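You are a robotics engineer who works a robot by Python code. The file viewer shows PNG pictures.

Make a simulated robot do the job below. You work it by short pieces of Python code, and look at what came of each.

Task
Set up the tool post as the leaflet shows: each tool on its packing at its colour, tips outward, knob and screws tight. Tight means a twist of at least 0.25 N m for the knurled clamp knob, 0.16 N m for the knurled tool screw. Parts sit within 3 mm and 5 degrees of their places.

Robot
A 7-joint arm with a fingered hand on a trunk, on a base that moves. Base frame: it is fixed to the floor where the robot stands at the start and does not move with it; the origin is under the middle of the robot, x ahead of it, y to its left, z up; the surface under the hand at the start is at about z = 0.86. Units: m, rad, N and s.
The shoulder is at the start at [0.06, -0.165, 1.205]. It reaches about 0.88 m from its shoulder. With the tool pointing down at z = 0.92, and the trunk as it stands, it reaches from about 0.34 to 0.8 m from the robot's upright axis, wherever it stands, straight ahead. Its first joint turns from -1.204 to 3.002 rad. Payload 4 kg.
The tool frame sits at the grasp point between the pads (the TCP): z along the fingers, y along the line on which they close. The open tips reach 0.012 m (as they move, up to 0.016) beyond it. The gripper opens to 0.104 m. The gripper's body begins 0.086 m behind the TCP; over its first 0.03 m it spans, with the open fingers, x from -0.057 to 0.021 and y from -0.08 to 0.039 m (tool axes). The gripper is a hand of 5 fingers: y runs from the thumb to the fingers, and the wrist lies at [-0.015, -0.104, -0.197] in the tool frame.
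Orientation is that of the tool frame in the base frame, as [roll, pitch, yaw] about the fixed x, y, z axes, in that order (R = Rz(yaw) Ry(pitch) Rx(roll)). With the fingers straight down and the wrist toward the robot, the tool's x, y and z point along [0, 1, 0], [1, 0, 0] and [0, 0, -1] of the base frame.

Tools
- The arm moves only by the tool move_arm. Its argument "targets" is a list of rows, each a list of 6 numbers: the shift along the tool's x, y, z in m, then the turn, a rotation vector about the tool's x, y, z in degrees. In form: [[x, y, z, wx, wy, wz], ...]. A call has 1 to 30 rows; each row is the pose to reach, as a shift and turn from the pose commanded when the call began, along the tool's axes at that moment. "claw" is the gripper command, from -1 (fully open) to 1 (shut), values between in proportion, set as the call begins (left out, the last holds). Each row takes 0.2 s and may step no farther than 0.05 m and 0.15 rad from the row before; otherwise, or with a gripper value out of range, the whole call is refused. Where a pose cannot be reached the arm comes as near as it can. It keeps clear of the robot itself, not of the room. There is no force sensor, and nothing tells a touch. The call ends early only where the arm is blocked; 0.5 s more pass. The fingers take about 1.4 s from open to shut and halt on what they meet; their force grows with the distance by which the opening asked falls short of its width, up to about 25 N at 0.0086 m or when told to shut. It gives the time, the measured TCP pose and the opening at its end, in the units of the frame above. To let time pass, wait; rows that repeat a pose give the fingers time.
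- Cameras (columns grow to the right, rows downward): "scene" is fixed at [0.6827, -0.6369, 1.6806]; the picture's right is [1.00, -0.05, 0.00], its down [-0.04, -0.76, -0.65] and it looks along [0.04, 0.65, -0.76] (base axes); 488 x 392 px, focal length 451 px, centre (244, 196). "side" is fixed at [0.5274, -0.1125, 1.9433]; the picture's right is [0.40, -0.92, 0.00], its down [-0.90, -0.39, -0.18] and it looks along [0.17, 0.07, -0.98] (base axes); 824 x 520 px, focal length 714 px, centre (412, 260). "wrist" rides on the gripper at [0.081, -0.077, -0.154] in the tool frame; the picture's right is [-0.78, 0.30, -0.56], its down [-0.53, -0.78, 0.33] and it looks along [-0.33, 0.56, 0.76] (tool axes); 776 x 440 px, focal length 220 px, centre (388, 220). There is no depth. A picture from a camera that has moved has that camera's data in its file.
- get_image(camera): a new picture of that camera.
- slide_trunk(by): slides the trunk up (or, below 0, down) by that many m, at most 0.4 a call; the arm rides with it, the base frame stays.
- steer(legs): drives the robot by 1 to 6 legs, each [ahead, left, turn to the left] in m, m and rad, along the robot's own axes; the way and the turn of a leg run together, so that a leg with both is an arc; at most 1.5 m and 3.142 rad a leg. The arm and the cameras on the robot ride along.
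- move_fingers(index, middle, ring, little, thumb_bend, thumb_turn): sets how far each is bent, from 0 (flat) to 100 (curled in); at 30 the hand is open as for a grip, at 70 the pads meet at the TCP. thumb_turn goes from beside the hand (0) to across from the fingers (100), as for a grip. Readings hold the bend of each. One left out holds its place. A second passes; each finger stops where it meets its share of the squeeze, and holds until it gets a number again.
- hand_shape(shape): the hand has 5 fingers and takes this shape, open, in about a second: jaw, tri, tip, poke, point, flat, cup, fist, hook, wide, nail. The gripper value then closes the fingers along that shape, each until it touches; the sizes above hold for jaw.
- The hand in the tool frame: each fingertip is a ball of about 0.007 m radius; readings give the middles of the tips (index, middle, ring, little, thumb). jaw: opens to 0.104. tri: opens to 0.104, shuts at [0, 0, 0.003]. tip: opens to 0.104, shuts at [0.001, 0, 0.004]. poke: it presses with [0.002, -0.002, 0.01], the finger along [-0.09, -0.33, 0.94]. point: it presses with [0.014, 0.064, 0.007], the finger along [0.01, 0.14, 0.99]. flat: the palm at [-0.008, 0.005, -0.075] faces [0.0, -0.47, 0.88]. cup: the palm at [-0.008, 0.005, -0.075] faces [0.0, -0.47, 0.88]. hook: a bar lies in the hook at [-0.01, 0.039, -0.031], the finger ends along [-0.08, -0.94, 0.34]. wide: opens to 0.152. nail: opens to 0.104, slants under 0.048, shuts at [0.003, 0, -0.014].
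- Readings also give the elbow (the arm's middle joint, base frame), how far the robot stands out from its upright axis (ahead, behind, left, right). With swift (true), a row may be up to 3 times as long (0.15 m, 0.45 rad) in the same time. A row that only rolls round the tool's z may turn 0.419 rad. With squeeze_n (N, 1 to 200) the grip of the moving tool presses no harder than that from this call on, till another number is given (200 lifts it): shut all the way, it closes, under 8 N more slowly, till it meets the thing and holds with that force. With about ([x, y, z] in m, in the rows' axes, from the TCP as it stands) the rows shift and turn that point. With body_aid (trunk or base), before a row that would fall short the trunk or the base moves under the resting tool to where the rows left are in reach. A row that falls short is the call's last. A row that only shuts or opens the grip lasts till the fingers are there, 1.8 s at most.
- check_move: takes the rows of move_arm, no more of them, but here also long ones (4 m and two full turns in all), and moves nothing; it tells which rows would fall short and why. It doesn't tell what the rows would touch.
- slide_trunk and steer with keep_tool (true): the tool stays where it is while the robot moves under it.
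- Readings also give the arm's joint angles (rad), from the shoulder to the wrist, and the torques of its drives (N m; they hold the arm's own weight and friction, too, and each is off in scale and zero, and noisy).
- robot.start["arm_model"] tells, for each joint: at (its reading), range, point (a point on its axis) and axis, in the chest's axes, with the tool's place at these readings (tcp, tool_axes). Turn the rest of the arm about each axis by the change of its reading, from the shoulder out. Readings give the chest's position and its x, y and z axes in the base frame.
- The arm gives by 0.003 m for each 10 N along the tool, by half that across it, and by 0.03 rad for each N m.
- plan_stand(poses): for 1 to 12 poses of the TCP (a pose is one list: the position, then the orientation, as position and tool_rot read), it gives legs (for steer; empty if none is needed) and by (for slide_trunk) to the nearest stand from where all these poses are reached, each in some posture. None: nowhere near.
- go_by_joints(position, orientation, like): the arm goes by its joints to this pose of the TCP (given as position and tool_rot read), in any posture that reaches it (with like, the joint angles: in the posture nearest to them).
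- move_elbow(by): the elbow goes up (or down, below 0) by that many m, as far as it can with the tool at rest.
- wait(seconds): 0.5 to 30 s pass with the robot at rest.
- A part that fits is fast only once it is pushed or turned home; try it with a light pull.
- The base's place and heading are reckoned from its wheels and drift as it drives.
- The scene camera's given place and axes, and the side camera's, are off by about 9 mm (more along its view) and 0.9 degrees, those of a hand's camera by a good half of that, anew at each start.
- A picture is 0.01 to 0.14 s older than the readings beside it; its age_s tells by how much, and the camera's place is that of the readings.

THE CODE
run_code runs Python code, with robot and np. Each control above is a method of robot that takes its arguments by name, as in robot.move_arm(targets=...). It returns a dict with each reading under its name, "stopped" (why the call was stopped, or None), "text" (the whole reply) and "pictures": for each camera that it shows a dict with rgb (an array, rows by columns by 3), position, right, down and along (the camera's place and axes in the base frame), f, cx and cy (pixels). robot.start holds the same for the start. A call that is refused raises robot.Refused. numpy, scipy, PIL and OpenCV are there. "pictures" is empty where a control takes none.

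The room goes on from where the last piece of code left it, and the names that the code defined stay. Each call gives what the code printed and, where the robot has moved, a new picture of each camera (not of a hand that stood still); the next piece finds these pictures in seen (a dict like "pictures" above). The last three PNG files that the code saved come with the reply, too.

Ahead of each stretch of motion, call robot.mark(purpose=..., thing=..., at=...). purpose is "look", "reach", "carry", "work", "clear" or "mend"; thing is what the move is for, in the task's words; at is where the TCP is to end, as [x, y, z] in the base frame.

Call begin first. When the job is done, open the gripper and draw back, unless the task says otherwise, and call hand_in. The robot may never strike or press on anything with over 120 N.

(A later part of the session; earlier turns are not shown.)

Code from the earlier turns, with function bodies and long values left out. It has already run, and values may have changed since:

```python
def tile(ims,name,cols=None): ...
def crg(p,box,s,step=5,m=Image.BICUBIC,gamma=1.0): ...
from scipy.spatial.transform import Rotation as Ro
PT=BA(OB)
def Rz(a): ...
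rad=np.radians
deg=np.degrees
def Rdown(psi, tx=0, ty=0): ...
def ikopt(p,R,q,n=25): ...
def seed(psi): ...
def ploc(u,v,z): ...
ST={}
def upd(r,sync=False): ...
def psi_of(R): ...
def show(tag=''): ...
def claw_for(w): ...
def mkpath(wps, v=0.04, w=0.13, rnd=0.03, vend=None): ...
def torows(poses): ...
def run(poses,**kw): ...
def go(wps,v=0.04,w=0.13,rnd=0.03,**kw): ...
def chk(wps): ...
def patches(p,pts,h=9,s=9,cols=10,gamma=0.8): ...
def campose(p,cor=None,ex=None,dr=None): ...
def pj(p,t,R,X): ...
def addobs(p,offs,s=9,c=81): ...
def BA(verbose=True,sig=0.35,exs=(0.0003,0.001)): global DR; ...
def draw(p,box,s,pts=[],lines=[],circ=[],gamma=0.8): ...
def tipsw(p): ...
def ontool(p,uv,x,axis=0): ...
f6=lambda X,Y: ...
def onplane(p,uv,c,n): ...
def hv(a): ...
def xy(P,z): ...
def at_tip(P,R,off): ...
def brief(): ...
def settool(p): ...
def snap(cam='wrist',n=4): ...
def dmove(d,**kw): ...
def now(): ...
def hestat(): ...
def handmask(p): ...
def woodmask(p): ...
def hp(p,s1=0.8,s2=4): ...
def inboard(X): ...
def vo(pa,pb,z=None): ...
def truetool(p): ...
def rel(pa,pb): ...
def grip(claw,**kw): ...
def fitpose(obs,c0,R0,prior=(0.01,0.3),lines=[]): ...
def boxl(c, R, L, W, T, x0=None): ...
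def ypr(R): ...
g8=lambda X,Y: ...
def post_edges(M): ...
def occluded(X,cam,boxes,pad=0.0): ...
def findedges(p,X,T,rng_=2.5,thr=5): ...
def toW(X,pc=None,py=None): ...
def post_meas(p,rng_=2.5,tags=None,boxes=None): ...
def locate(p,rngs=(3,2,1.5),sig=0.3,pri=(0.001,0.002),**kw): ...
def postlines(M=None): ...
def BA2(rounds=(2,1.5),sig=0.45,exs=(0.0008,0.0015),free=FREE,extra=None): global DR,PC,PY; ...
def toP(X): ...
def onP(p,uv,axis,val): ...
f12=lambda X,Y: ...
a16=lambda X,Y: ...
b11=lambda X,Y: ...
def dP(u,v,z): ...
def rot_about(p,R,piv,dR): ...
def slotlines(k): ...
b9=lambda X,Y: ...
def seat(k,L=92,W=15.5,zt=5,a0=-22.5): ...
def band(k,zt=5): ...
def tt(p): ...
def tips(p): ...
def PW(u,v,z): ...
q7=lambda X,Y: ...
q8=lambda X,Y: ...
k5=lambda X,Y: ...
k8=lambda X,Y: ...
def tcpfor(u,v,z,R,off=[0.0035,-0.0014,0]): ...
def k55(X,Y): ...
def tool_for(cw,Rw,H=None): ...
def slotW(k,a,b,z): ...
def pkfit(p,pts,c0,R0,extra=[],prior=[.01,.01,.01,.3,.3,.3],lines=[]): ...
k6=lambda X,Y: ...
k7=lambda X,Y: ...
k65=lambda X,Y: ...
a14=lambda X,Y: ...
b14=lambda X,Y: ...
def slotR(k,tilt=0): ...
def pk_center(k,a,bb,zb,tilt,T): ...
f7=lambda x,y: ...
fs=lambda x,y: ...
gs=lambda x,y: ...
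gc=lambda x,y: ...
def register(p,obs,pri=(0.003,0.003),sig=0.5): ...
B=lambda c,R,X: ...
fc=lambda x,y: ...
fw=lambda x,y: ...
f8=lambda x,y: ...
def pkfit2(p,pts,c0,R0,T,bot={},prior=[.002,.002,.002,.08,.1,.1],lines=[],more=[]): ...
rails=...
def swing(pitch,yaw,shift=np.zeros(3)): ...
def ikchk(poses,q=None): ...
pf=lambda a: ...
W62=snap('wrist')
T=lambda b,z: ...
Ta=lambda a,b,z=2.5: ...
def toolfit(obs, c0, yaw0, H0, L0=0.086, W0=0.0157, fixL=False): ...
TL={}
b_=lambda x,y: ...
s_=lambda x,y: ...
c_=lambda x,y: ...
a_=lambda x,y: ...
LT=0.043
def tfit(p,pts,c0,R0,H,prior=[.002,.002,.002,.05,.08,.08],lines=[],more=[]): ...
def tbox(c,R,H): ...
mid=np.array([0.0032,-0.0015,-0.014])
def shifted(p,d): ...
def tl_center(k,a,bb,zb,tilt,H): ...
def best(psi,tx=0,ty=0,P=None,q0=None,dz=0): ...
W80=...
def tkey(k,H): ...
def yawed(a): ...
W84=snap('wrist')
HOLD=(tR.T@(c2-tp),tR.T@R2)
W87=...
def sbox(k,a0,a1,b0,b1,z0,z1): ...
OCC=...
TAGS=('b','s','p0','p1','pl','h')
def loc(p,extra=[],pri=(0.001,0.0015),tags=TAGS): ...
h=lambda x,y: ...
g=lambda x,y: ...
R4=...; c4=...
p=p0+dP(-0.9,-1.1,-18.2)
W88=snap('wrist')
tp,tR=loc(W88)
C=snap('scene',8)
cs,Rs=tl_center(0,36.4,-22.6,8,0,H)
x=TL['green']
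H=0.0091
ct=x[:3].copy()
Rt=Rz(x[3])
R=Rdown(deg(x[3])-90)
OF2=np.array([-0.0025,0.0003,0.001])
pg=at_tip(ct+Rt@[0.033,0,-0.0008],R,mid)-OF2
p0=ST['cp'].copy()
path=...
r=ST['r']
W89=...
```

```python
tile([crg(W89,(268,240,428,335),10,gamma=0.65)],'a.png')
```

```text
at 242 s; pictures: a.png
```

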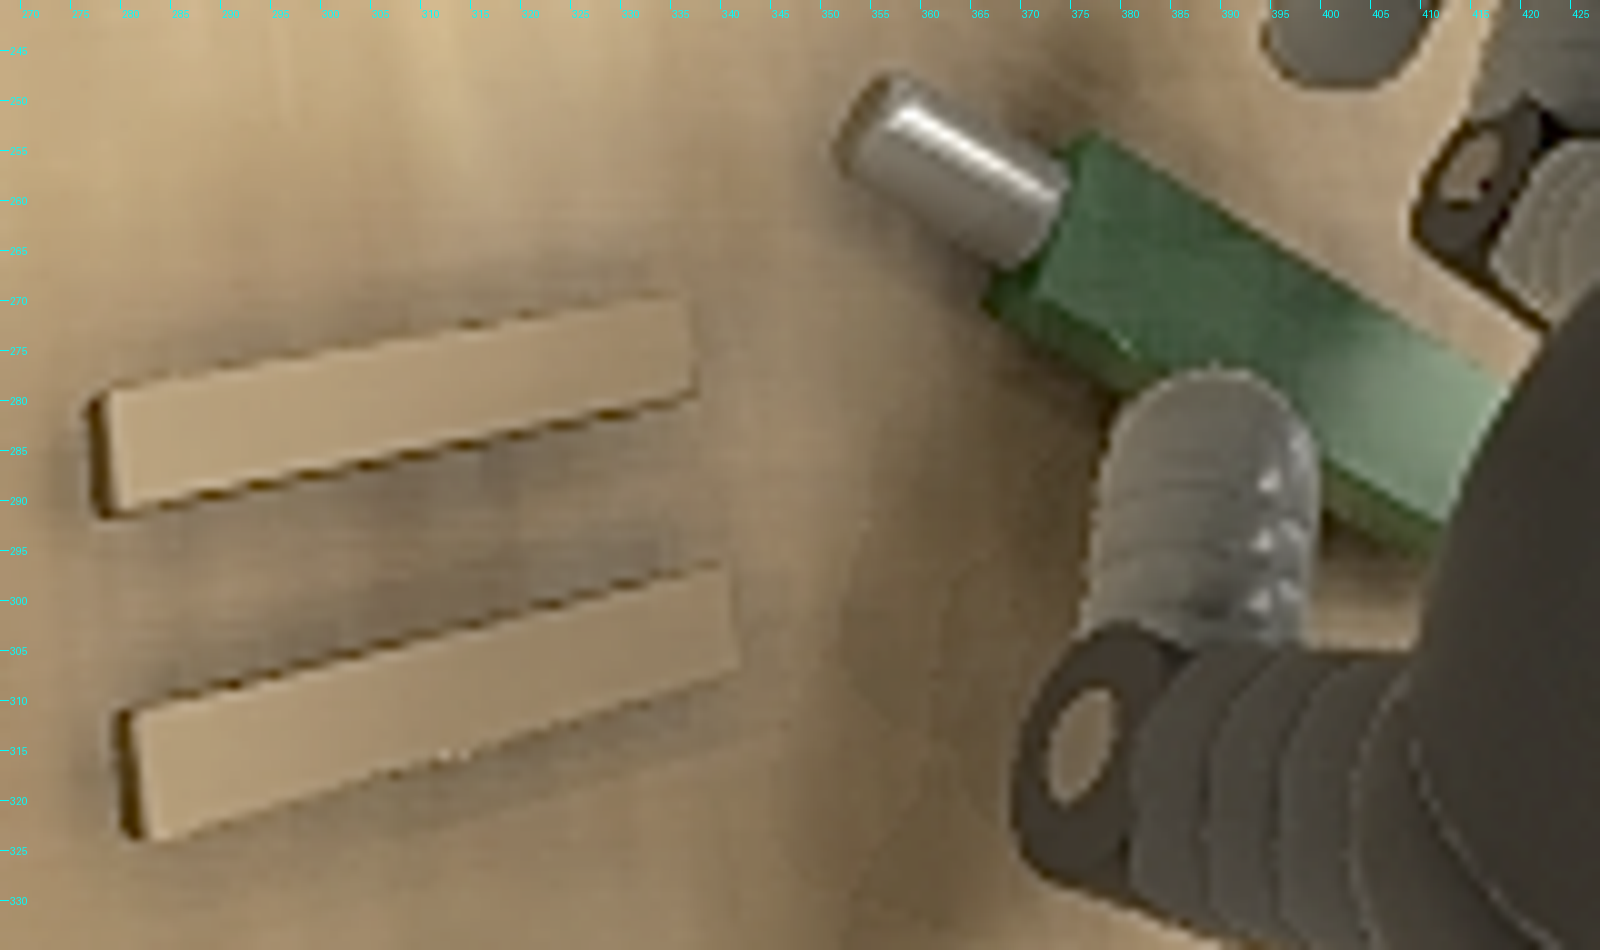

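```python
h=lambda x,y:(268+x/10,240+y/10)
register(W89,[(PW(188,-316.5,-17),h(107,390)),(PW(188,-308.5,-17),h(116,514)),(PW(188,-296.5,-17),h(131,709)),(PW(188,-288.5,-17),h(147,846)),(PW(148,-316.5,-17),h(683,291)),(PW(148,-308.5,-17),h(698,395)),(PW(148,-296.5,-17),h(725,562)),(PW(148,-288.5,-17),h(742,668)),
 (ct+Rt@tkey('tR',H),h(1096,130)),(ct+Rt@tkey('tL',H),h(1034,291)),(ct+Rt@tkey('tL_',H),h(981,306))],pri=(0.003,0.002))
tt(W89)
c1,R1=tfit(W89,{'tR':h(1096,130),'tL':h(1034,291),'tL_':h(981,306)},ct,Rt,H,prior=[.002,.002,.0005,.005,.005,.02],lines=[('R',h(1505,388)),('L',h(1440,520))])
tp,tR=truetool(W89); m=R1.T@(tp+tR@mid-c1); print('closed mid in bar frame',m*1000)
R=ST['cR']; pg=ST['cp']+R1@(np.array([0.033,0,-0.0011])-m); print(pg)
if np.linalg.norm((pg-ST['cp'])[:2])<0.005:
    robot.mark(purpose='reach',thing='green tool',at=[float(v) for v in pg])
    run([(pg+[0,0,0.010],R),(pg+[0,0,0.003],R),(pg,R)]); show()
    run([(pg,R)]*6,claw=1,squeeze_n=24); show(); brief()
    robot.mark(purpose='carry',thing='green tool',at=[float(v) for v in pg+[0,0,0.018]])
    run([(pg+[0,0,z],R) for z in (0.003,0.008,0.014,0.017,0.018)]); show(); brief()
    W90=snap('wrist'); W90['ex']=W89['ex'].copy(); C=snap('scene',8); S=snap('side')
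    tile([draw(W90,(330,210,440,320),8,gamma=0.65),draw(C,(255,265,325,320),14)],'a.png')
```

```text
reg res [-0.3 -0.2 -0.  -0.   0.3  0.1 -0.  -0.1 -0.  -0.2  0.2  0.1  0.1 -0.1  0.2  0.6 -0.2 -0.2 -0.1 -0.1 -0.2  0.1] ex [ 2.4  1.3 -1.5 -0.1 -0.1 -0.3]
true [ 0.8184 -0.2517  0.887 ] psi -109.59 true-cmd mm [-1.5  0.9  3.1] deg [ 0.03 -0.17  0.12]
  res [-0.  -0.2  0.1 -0.  -0.   0.1 -0.5  0.5] sd mm [0.4 0.3 0.5] deg [0.3 0.3 0.4]
  centre [  79.7 -292.2  -14.6] ypr [-19.48   0.     0.02] butt [  45.1 -266.7  -14.6] buttbot [  45.1 -266.7  -23.7] tipend [ 114.4 -317.7  -14.6] | tool: centre [-30.7  -0.4   3.5] axis [ 1.    -0.002 -0.003]
  tips in bar frame [[32.2, -21.7, 16.3], [32.6, 22.4, 18.8]]
closed mid in bar frame [33.9907  1.0328 17.4368]
[ 0.8186 -0.2533  0.8653]
 t 243.0 p [ 0.8187 -0.2523  0.8678] psi -109.7 err mm [0.1 1.  2.5] deg [-0.09 -0.11  0.24] w 0.0272 stop None q [1.56, 0.836, -2.19, 0.745, -1.552, 1.614, -0.747]
 t 245.2 p [ 0.8193 -0.2523  0.8664] psi -109.7 err mm [0.7 1.  1.1] deg [-0.09 -0.11  0.24] w 0.0092 stop None q [1.56, 0.836, -2.19, 0.744, -1.552, 1.616, -0.749]
   tips [0.0025, 0.012, -0.0127] [0.0031, -0.0153, -0.0148] bend [74.0, 100.0, 100.0, 100.0, 50.0, 100.0] tq [13.79, 1.12, 4.34, -3.01, 0.02, 0.3, 0.02]
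 t 246.5 p [ 0.8184 -0.2529  0.8836] psi -109.7 err mm [-0.2  0.4  0.3] deg [-0.09 -0.    0.24] w 0.0086 stop None q [1.602, 0.852, -2.192, 0.777, -1.566, 1.644, -0.745]
   tips [0.0039, 0.0109, -0.0135] [0.0031, -0.0153, -0.0148] bend [74.0, 100.0, 100.0, 100.0, 50.0, 100.0] tq [15.6, 1.44, 4.68, -2.69, -0.23, 0.57, -0.08]
at 247 s; pictures: scene, wrist, side, a.png
```

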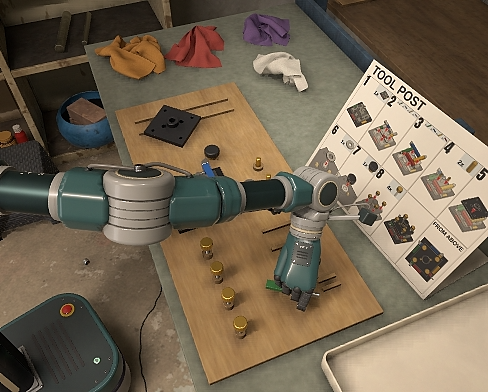

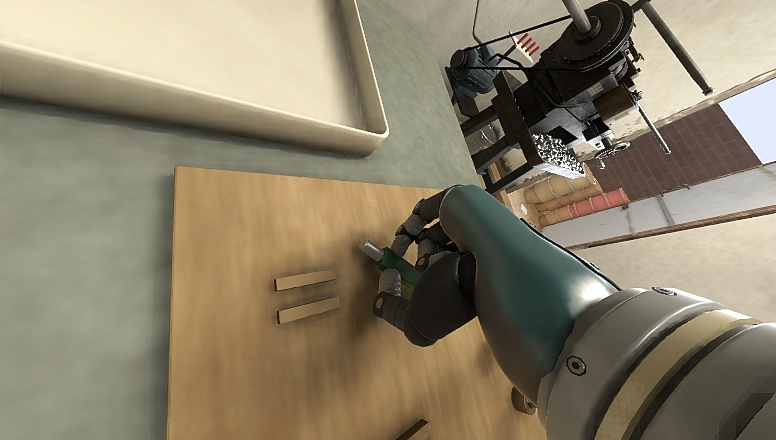

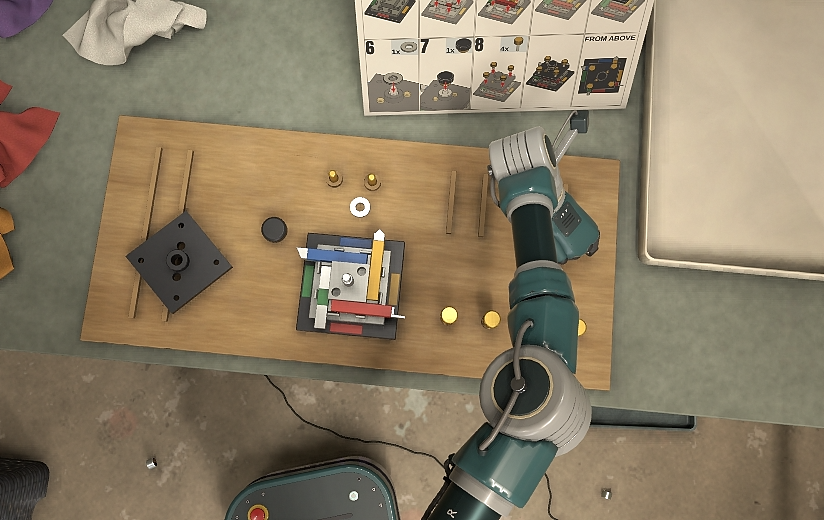

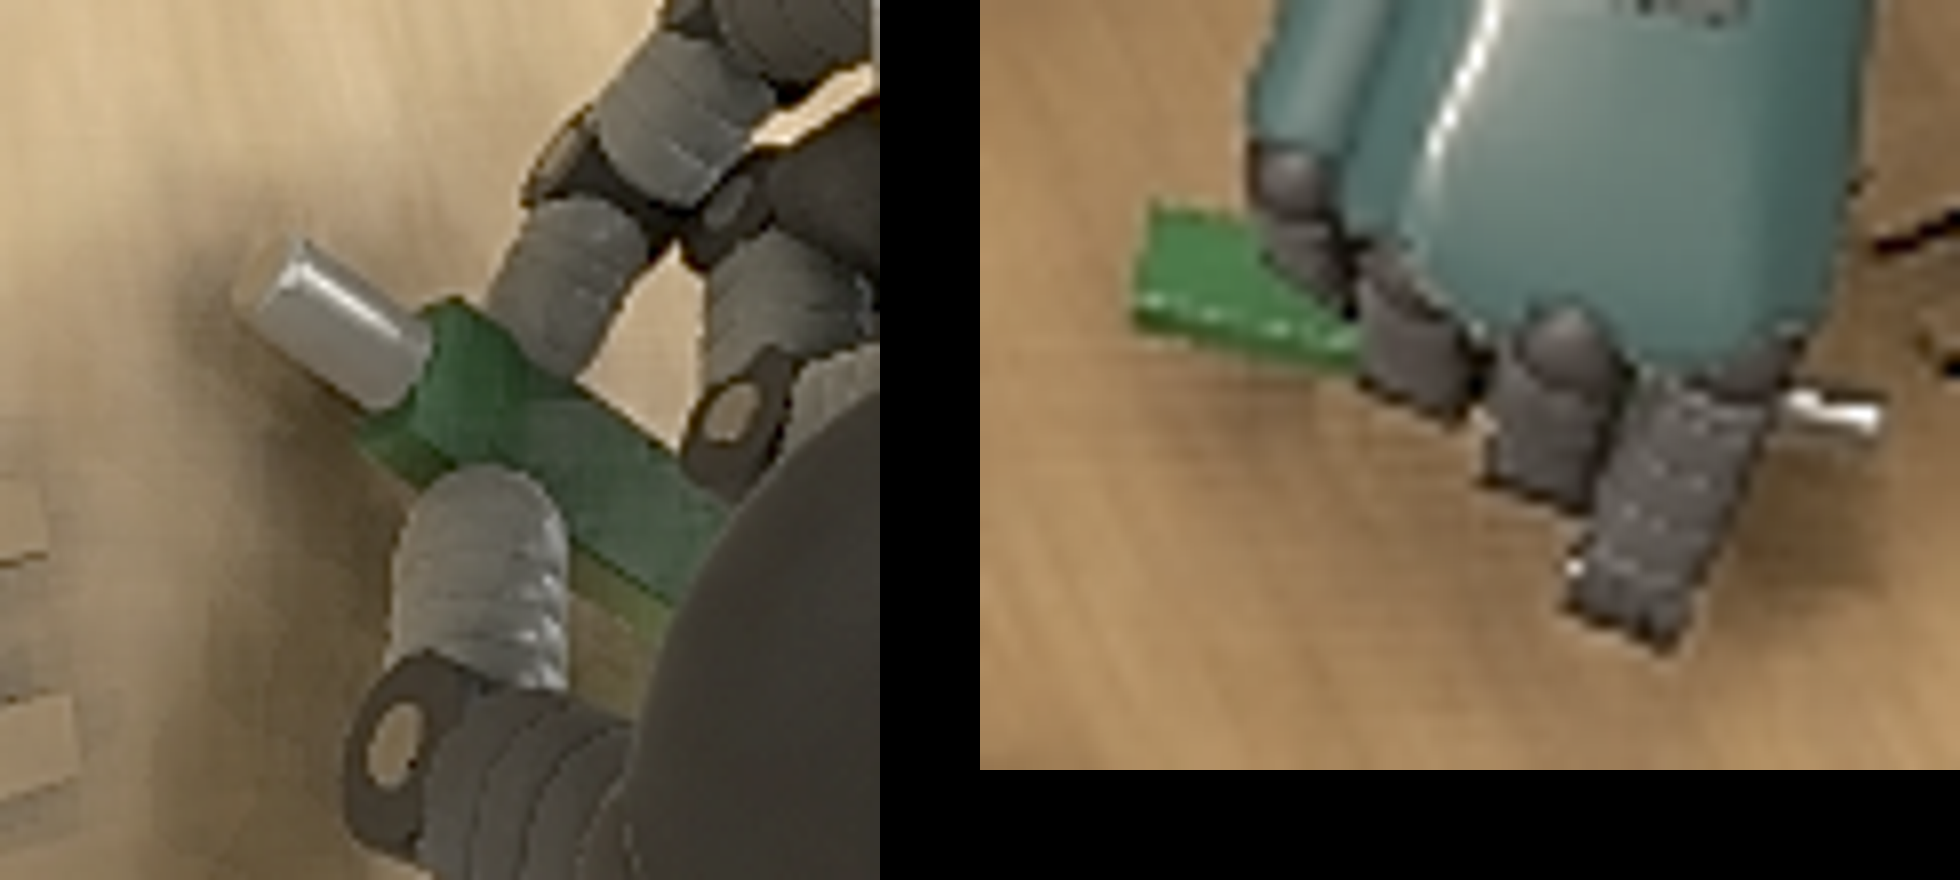

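```python
h=lambda x,y:(330+x/8,210+y/8); g=lambda x,y:(255+(x-980)/14,265+y/14)
register(W90,[(PW(188,-316.5,-17),(276.9,279.0)),(PW(188,-288.5,-17),(280.6,324.5))],pri=(0.0001,0.0001)) if False else None
c2,R2=tfit(W90,{'tR':h(458,295),'tL':h(406,425),'tL_':h(354,440)},c1+[0,0,0.016],R1,H,prior=[.002,.002,.002,.03,.1,.08],lines=[('R',h(725,508)),('L',h(668,607)),('L',h(575,548))],more=[(C,'bL',g(1155,203)),(C,'bR',g(1134,300)),(C,'bR_',g(1131,324))])
```

```text
res [ 0.1 -0.3  0.1 -0.  -0.3  0.2  0.2 -0.2 -0.4 -0.2 -0.   0.3 -0.8  0.8 -0.1] sd mm [0.4 0.2 0.6] deg [1.2 0.7 0.4]
  centre [  80.7 -291.8   -0.7] ypr [-22.57  -3.78   2.47] butt [  47.6 -264.6   -3.5] buttbot [  48.3 -264.7  -12.6] tipend [ 113.9 -319.1    2.1] | tool: centre [-28.6  -2.1 -11. ] axis [ 0.996  0.053 -0.067]
  tips in bar frame [[33.3, -11.2, 0.8], [31.2, 14.9, 1.1]]
at 247 s; pictures: none, as the robot has not moved
```

```python
tp,tR=truetool(W90); HOLD=(tR.T@(c2-tp),tR.T@R2@Ro.from_rotvec([rad(-1.5),0,0]).as_matrix())
cw,Rw=tl_center(1,38.5,-20.0,29,3.8,H)
p,R=tool_for(cw,Rw); OFF=np.array([-0.0005,-0.0005,0.0005]); p=p-OFF
print(toP(p),psi_of(R),R[:,2])
p0=ST['cp'].copy()
path=mkpath([(p0+[-0.006,0.01,0.06],Rdown(-116)),(PW(20,-110,98),Rdown(-180)),(p+dP(0,0,62),R),(p,R)],v=0.035,w=0.135,rnd=0.03)
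if ikchk(path):
    robot.mark(purpose='carry',thing='green tool',at=[float(v) for v in p])
    run(path); show(); brief()
    W91=snap('wrist'); tp,tR=loc(W91,[sbox(1,27,48,-24,86,25,48)]); C=snap('scene',8); S=snap('side',8)
    c3,R3=tp+tR@HOLD[0],tR@HOLD[1]
    tile([draw(W91,(320,200,450,330),7,lines=tbox(c3,R3,H)[:1]+seat(1,90.5,15.7,10),gamma=0.7),draw(S,(285,235,365,340),8,lines=tbox(c3,R3,H)[:1])],'a.png',2)
```

```text
[-50.3637  39.6239  29.457 ] 109.84620714084046 [-0.005   0.0174 -0.9998]
ik [(True, np.float64(0.3)), (True, np.float64(0.15)), (True, np.float64(0.08)), (True, np.float64(0.08)), (True, np.float64(0.13)), (True, np.float64(0.23)), (True, np.float64(0.37)), (True, np.float64(0.54)), (True, np.float64(0.72)), (True, np.float64(0.67)), (True, np.float64(0.62))] (True, np.float64(0.63)) [ 1.45  1.19 -1.66  1.89 -1.19  0.89  2.3 ]
 t 252.0 p [0.5686 0.0395 0.9281] psi 109.9 err mm [-0.2  0.8  0.5] deg [-0.2   0.07 -0.01] w 0.0085 stop None q [1.763, 1.154, -2.051, 1.887, -1.052, 0.764, 2.225]
   tips [0.0039, 0.0109, -0.0135] [0.0031, -0.0153, -0.0148] bend [74.0, 100.0, 100.0, 100.0, 50.0, 100.0] tq [10.48, -0.54, 8.8, -0.09, 0.81, -0.42, -0.09]
  locate n 113 med 0.2 ex [-0.1  0.  -0.6  0.6 -4.5 -1.6]
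true [0.5686 0.0386 0.9278] psi 110.01 true-cmd mm [-0.2 -0.1  0.2] deg [-0.12  0.18 -0.16]
at 252 s; pictures: scene, wrist, side, a.png
```

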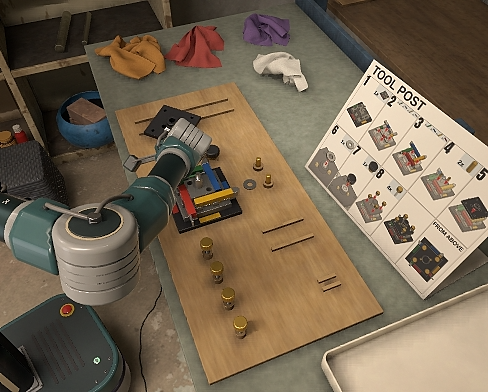

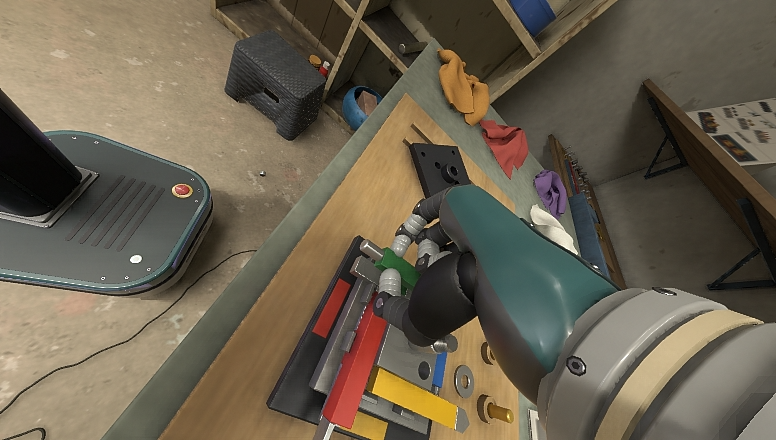

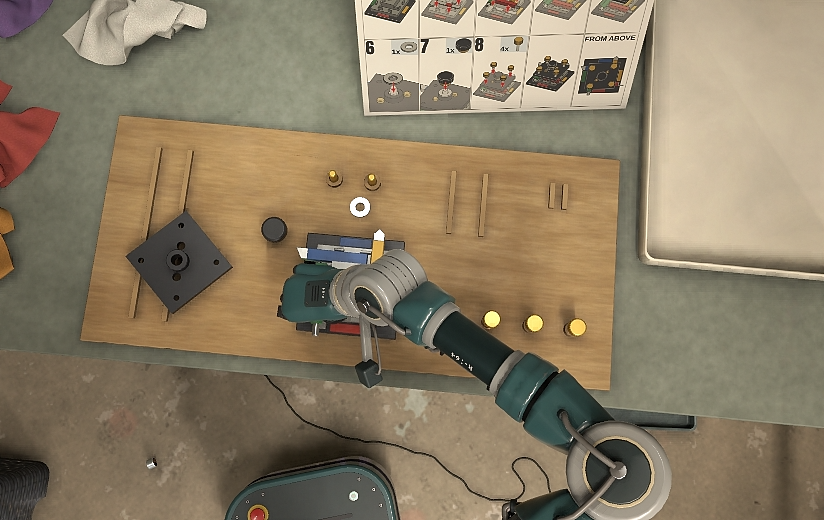

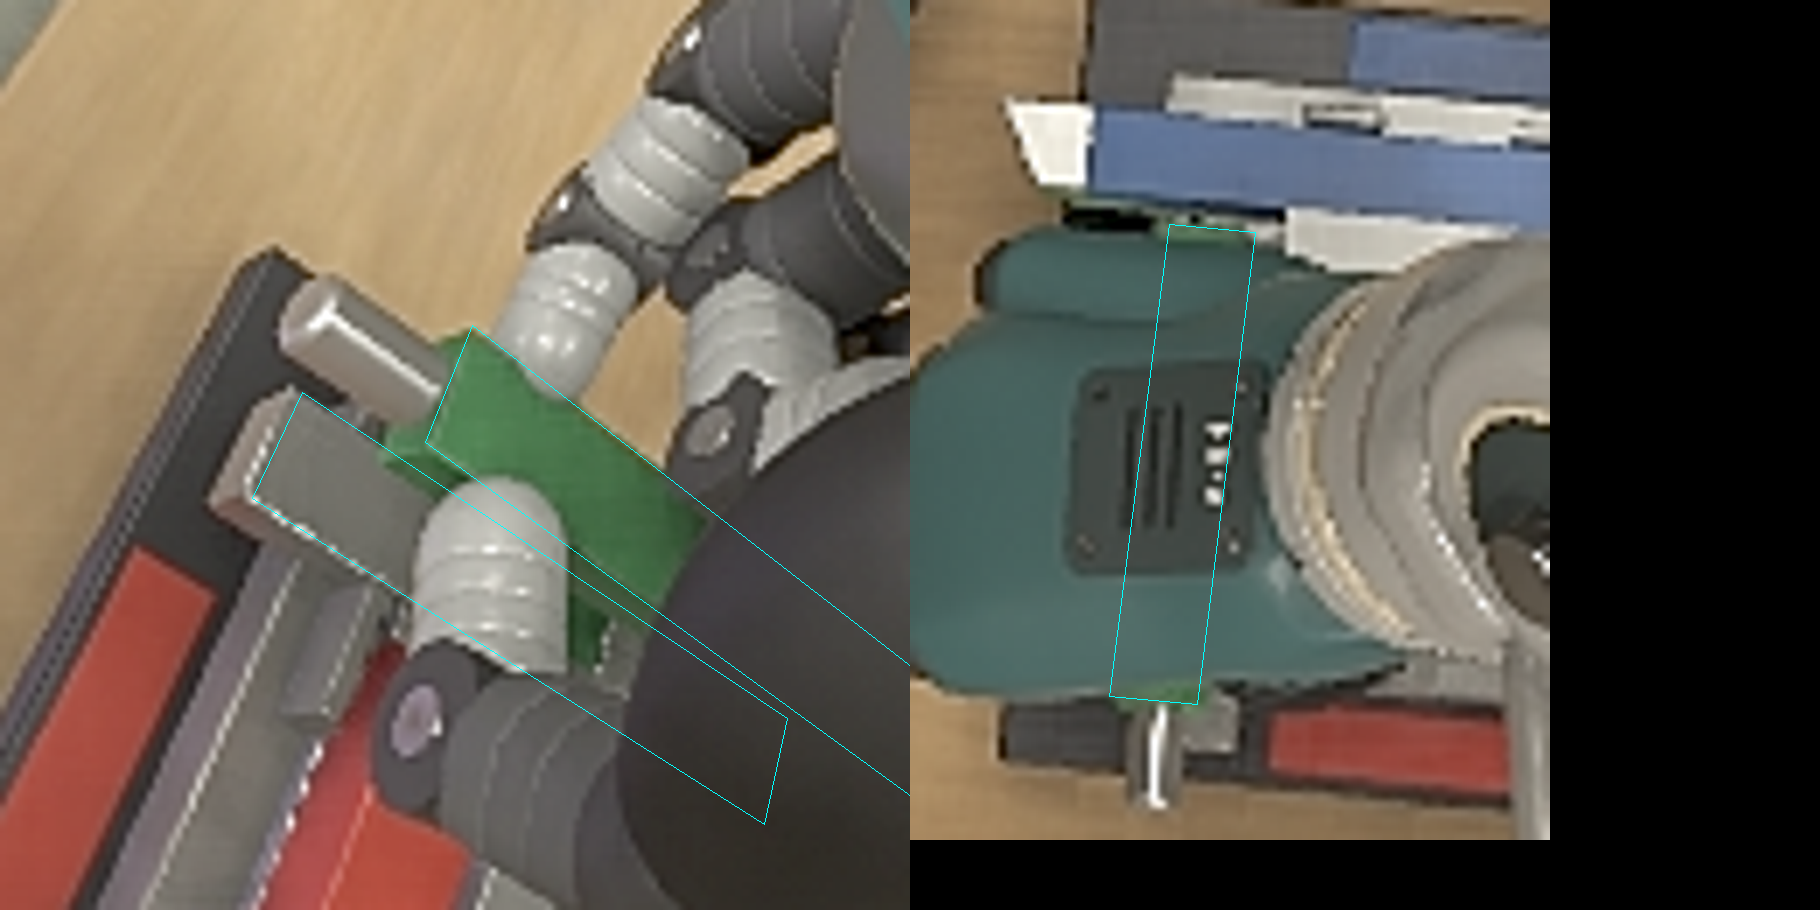

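```python
tile([draw(S,(305,250,345,275),22,lines=tbox(c3,R3,H)[:1]+slotlines(1),gamma=0.7),draw(S,(300,310,340,340),22,lines=tbox(c3,R3,H)[:1]+seat(1,90.5,15.7,10),gamma=0.7),crg(S,(305,250,345,275),22,gamma=0.7)],'a.png',2)
print(np.round(toP(tips(W91))[[0,4]],1),np.round(toP(c3+R3@[-LT,0,-H]),1),np.round(toP(c3+R3@[LT,0,-H]),1))
```

```text
[[-55.   50.   43.4]
 [-52.8  23.8  44.1]] [20.4 39.  28.5] [-65.4  38.7  34.4]
at 252 s; pictures: a.png
```

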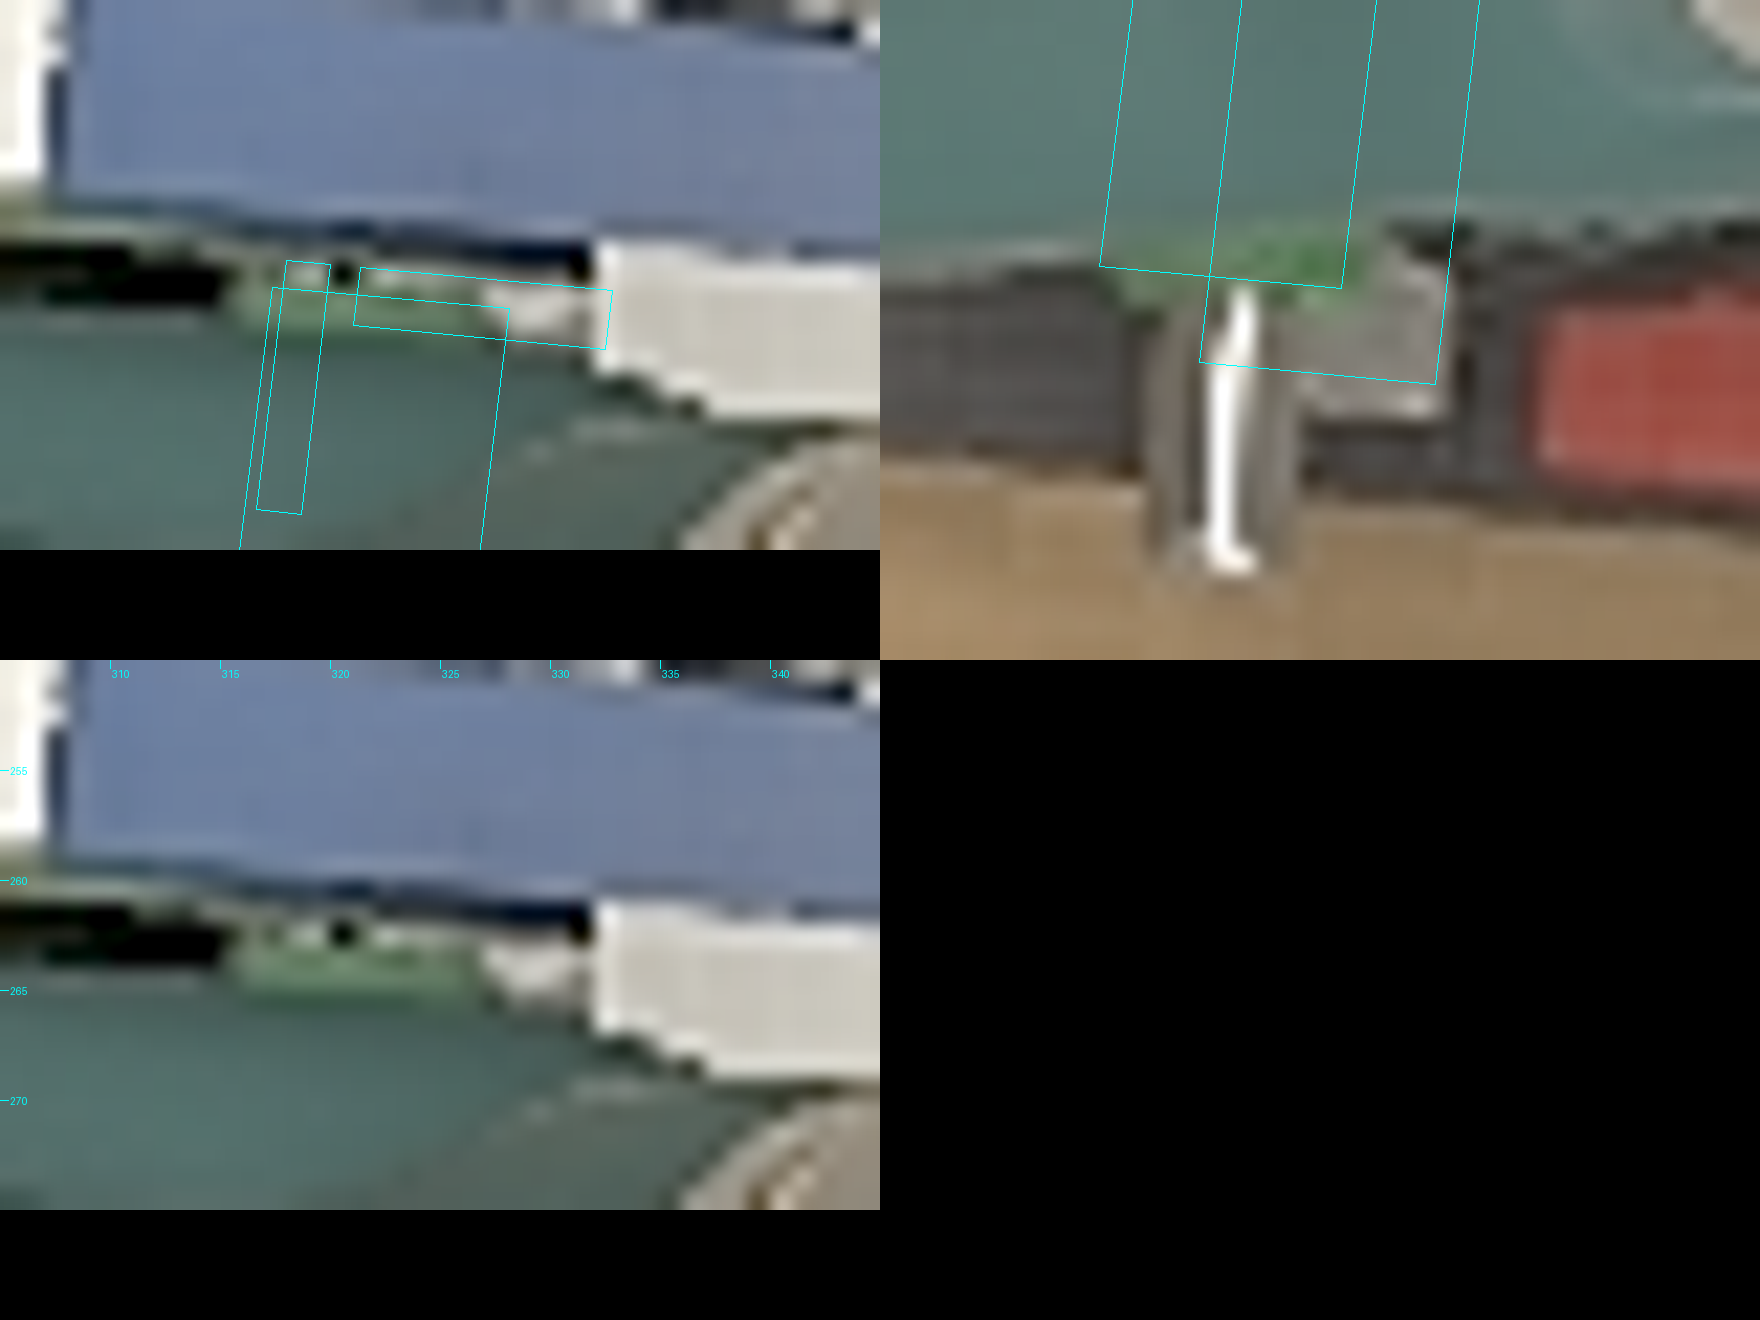

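```python
piv=c3+R3@[0.032,0,0]
(pa,Ra),(pb,Rb),(pc2,Rc2)=yawed(-1.0),yawed(-2.2),yawed(-3.2)
run([(pa+dP(0.3,0,-4),Ra),(pb+dP(0.6,-0.3,-9),Rb),(pc2+dP(0.8,-0.8,-13),Rc2),(pc2+dP(0.8,-0.9,-14.5),Rc2)]); show(); brief()
W92=snap('wrist'); tp,tR=loc(W92,[sbox(1,27,48,-24,86,12,35)]); S=snap('side',8)
cs,Rs=tl_center(1,36.4,-22.0,14,3.9,H)
print(np.round(toP(tips(W92))[[0,4]],1))
tile([draw(W92,(320,200,450,330),7,lines=tbox(cs,Rs,H)[:1],gamma=0.7),draw(S,(300,250,345,340),11,lines=tbox(cs,Rs,H)[:1],gamma=0.7)],'a.png',2)
```

```text
t 253.1 p [0.5703 0.0386 0.9145] psi 106.8 err mm [0.4 0.7 1.4] deg [-0.09  0.07 -0.18] w 0.0085 stop None q [1.744, 1.155, -2.072, 1.895, -1.094, 0.703, 2.278]
   tips [0.0039, 0.0109, -0.0135] [0.0031, -0.0153, -0.0148] bend [74.0, 100.0, 100.0, 100.0, 50.0, 100.0] tq [10.38, 0.16, 8.6, 0.33, 0.76, -0.67, -0.08]
  locate n 91 med 0.17 ex [  2.   -0.4  -0.3   0.4 -10.2  -0.4]
true [0.5692 0.038  0.9135] psi 107.01 true-cmd mm [-0.7  0.1  0.4] deg [ 0.03  0.37 -0.36]
[[-54.   49.4  29. ]
 [-53.1  23.2  29.9]]
at 253 s; pictures: scene, wrist, side, a.png
```

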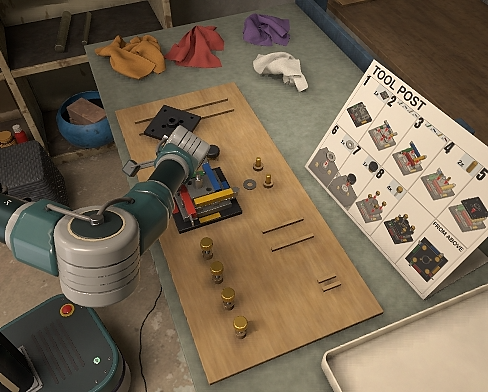

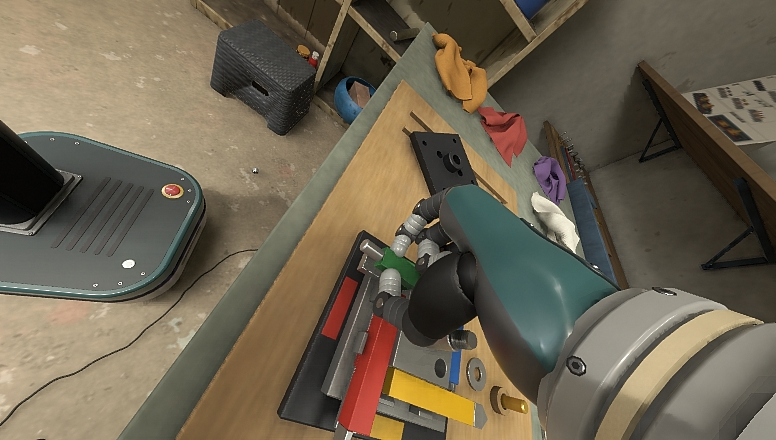

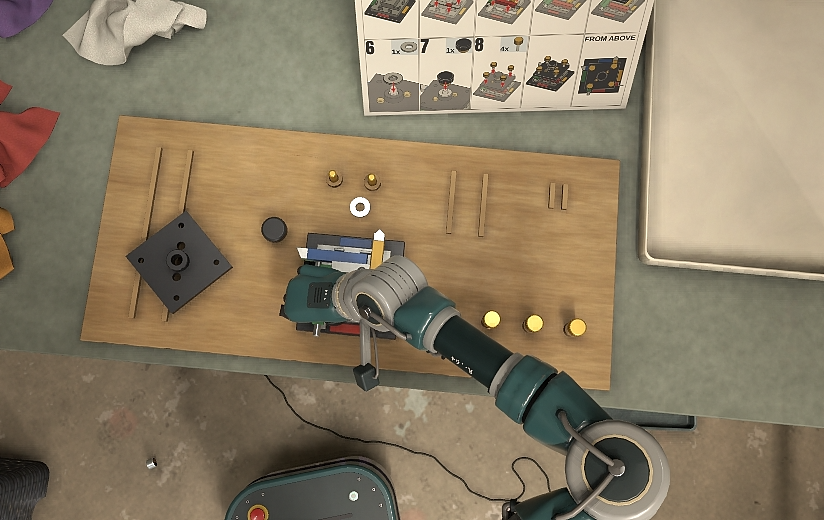

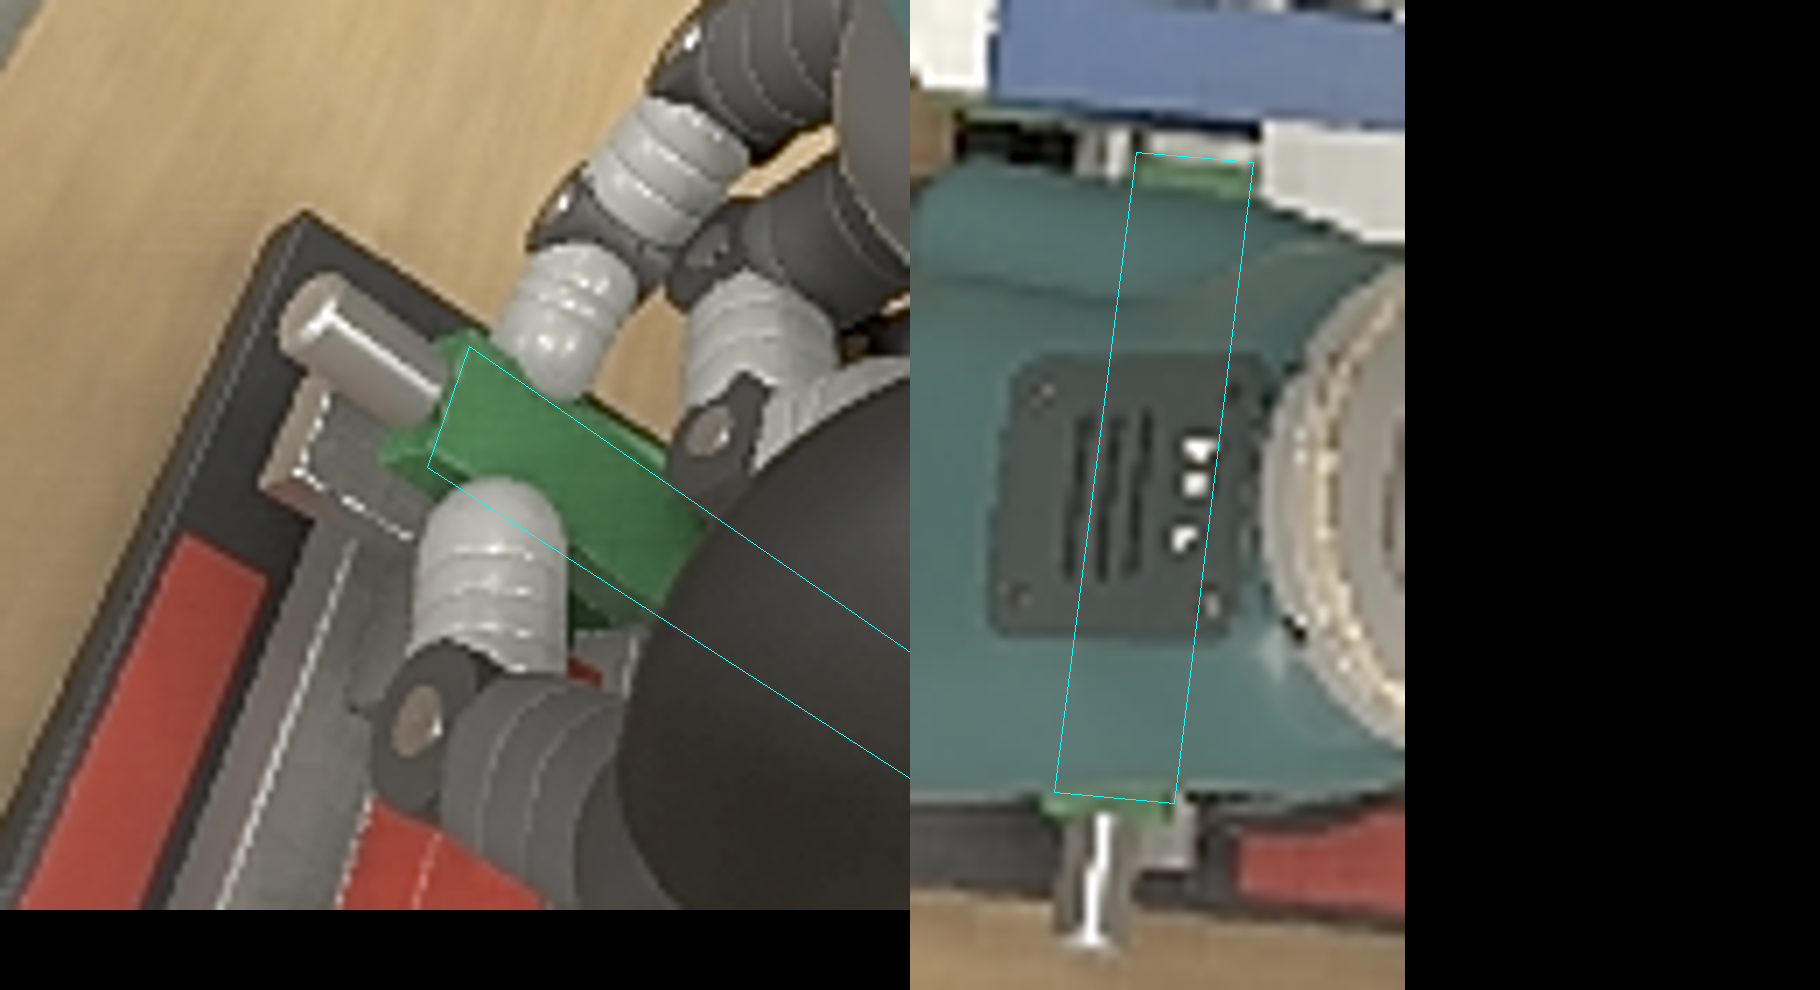

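```python
p0,R0=ST['cp'].copy(),ST['cR'].copy()
p,R=rot_about(p0,R0,slotW(1,36.4,-21,14),Rz(rad(0.8))); p=p+dP(1.7,0,-4.9)
robot.mark(purpose='carry',thing='green tool',at=[float(v) for v in p])
run([((p0+p)/2+dP(-0.3,0,-0.5),R),(p,R)]); show(); brief()
robot.mark(purpose='clear',thing='green tool',at=[float(v) for v in p+dP(-14,0,40)])
run([(p,R),(p,R),(p+dP(-2.5,0,8),R),(p+dP(-8,0,24),R),(p+dP(-14,0,40),R)],claw=claw_for(0.026)); show(); brief()
OCC[6]=sbox(1,27,46,-24,86,0.5,20.5)
W93=snap('wrist'); tp,tR=loc(W93); S=snap('side',8); C=snap('scene',8)
cs,Rs=tl_center(1,36.4,-22.6,10,0,H)
tile([draw(W93,(330,250,460,380),7,lines=tbox(cs,Rs,H)[:1]+seat(1,90.5,15.7,10),gamma=0.7),draw(S,(300,250,345,340),11,lines=tbox(cs,Rs,H)[:1],gamma=0.7)],'a.png',2)
```

```text
t 254.0 p [0.5719 0.0378 0.9081] psi 107.4 err mm [ 0.1  0.3 -0.1] deg [-0.03 -0.05  0.05] w 0.0086 stop None q [1.728, 1.15, -2.07, 1.881, -1.087, 0.702, 2.25]
   tips [0.0029, 0.0112, -0.0135] [0.0031, -0.0153, -0.0148] bend [74.0, 100.0, 100.0, 100.0, 50.0, 100.0] tq [10.91, -0.79, 9.27, -0.41, 0.64, -0.64, -0.05]
 t 256.2 p [0.5578 0.0319 0.9487] psi 107.4 err mm [-0.6 -1.5  0.5] deg [-0.03 -0.16  0.05] w 0.0262 stop None q [1.862, 1.197, -2.094, 1.969, -1.098, 0.766, 2.337]
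   tips [0.0016, 0.0212, -0.0129] [0.0016, -0.0215, -0.0152] bend [71.0, 93.0, 95.0, 96.0, 50.0, 100.0] tq [9.21, -1.61, 8.72, -0.15, 0.81, -0.59, 0.02]
  locate n 111 med 0.14 ex [ 0.1  2.3 -0.6 -0.  -0.2 -0.4]
true [0.5574 0.032  0.9491] psi 107.53 true-cmd mm [-1.  -1.4  0.9] deg [-0.11 -0.18 -0.08]
at 256 s; pictures: scene, wrist, side, a.png
```

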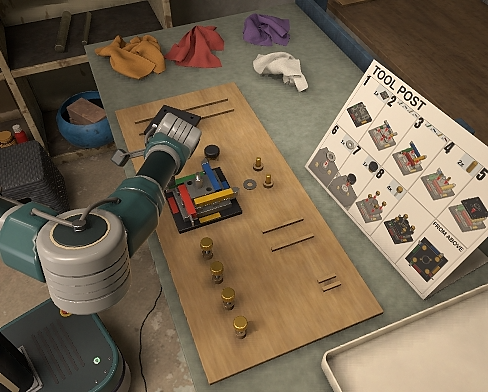

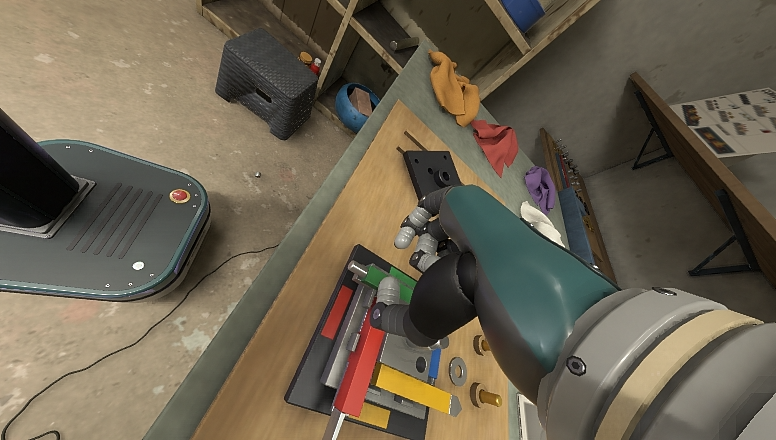

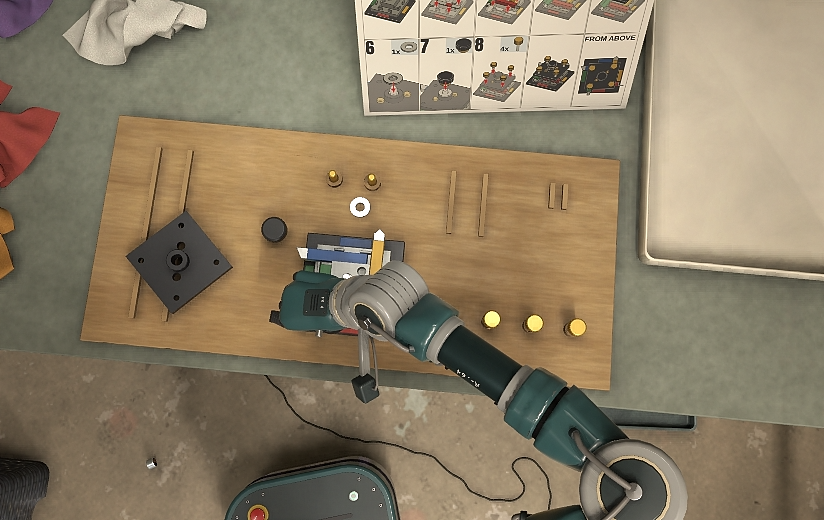

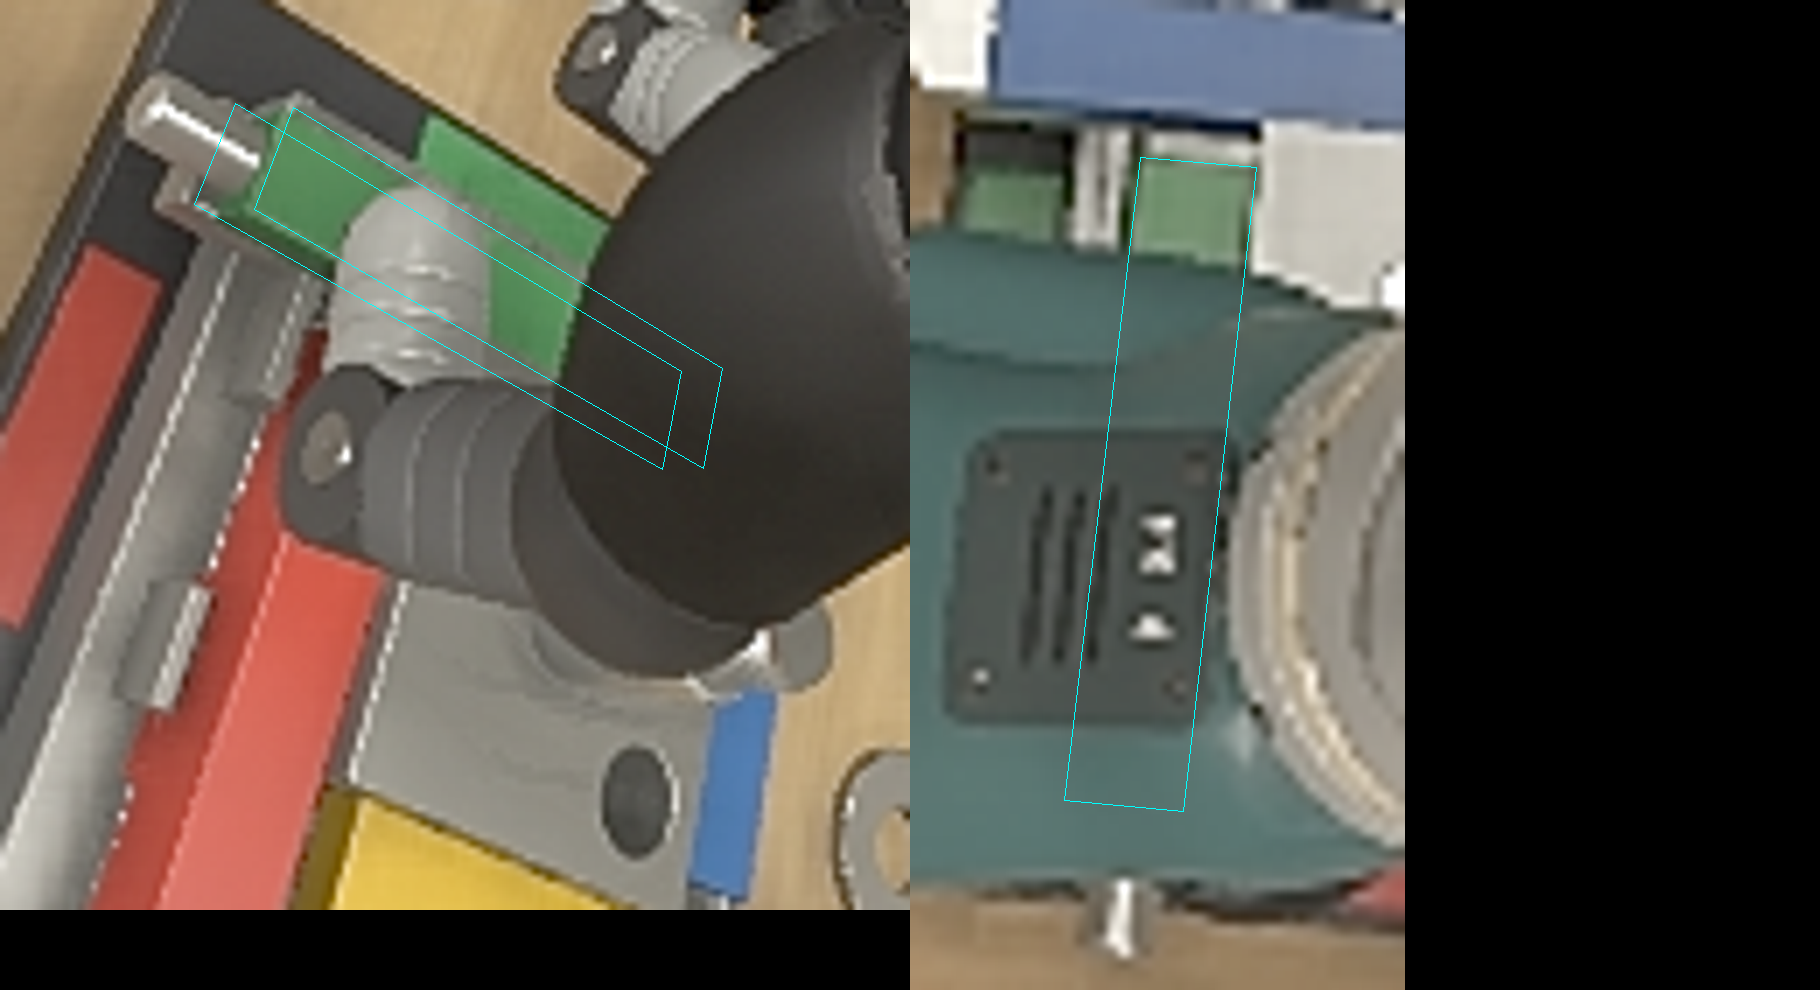

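```python
print({k:np.round(toP(v),1) for k,v in PT.items() if k.startswith(('pin','wash','knob','sc'))})
tile([crg(W80,(260,5,360,175),5),crg(W62,(125,0,285,160),5.5)],'a.png',2)
tile([crg(W84,(40,170,270,335),5),crg(W93,(440,325,510,415),9)],'b.png',2)
```

```text
{'wash': array([123.8,   0.2, -22.6]), 'sc1': array([ -34.6, -149.2,   24.7]), 'sc2': array([ -34.8, -210.4,   25.5]), 'sc3': array([ -34.6, -272. ,   25.5]), 'sc4': array([ -35.1, -333.2,   26.7]), 'pin1': array([164.8,  44.6,   6.3]), 'pin2': array([164.7, -15.1,   6.4]), 'knob': array([ 73. , 124.4,   0.2])}
at 256 s; pictures: a.png
```

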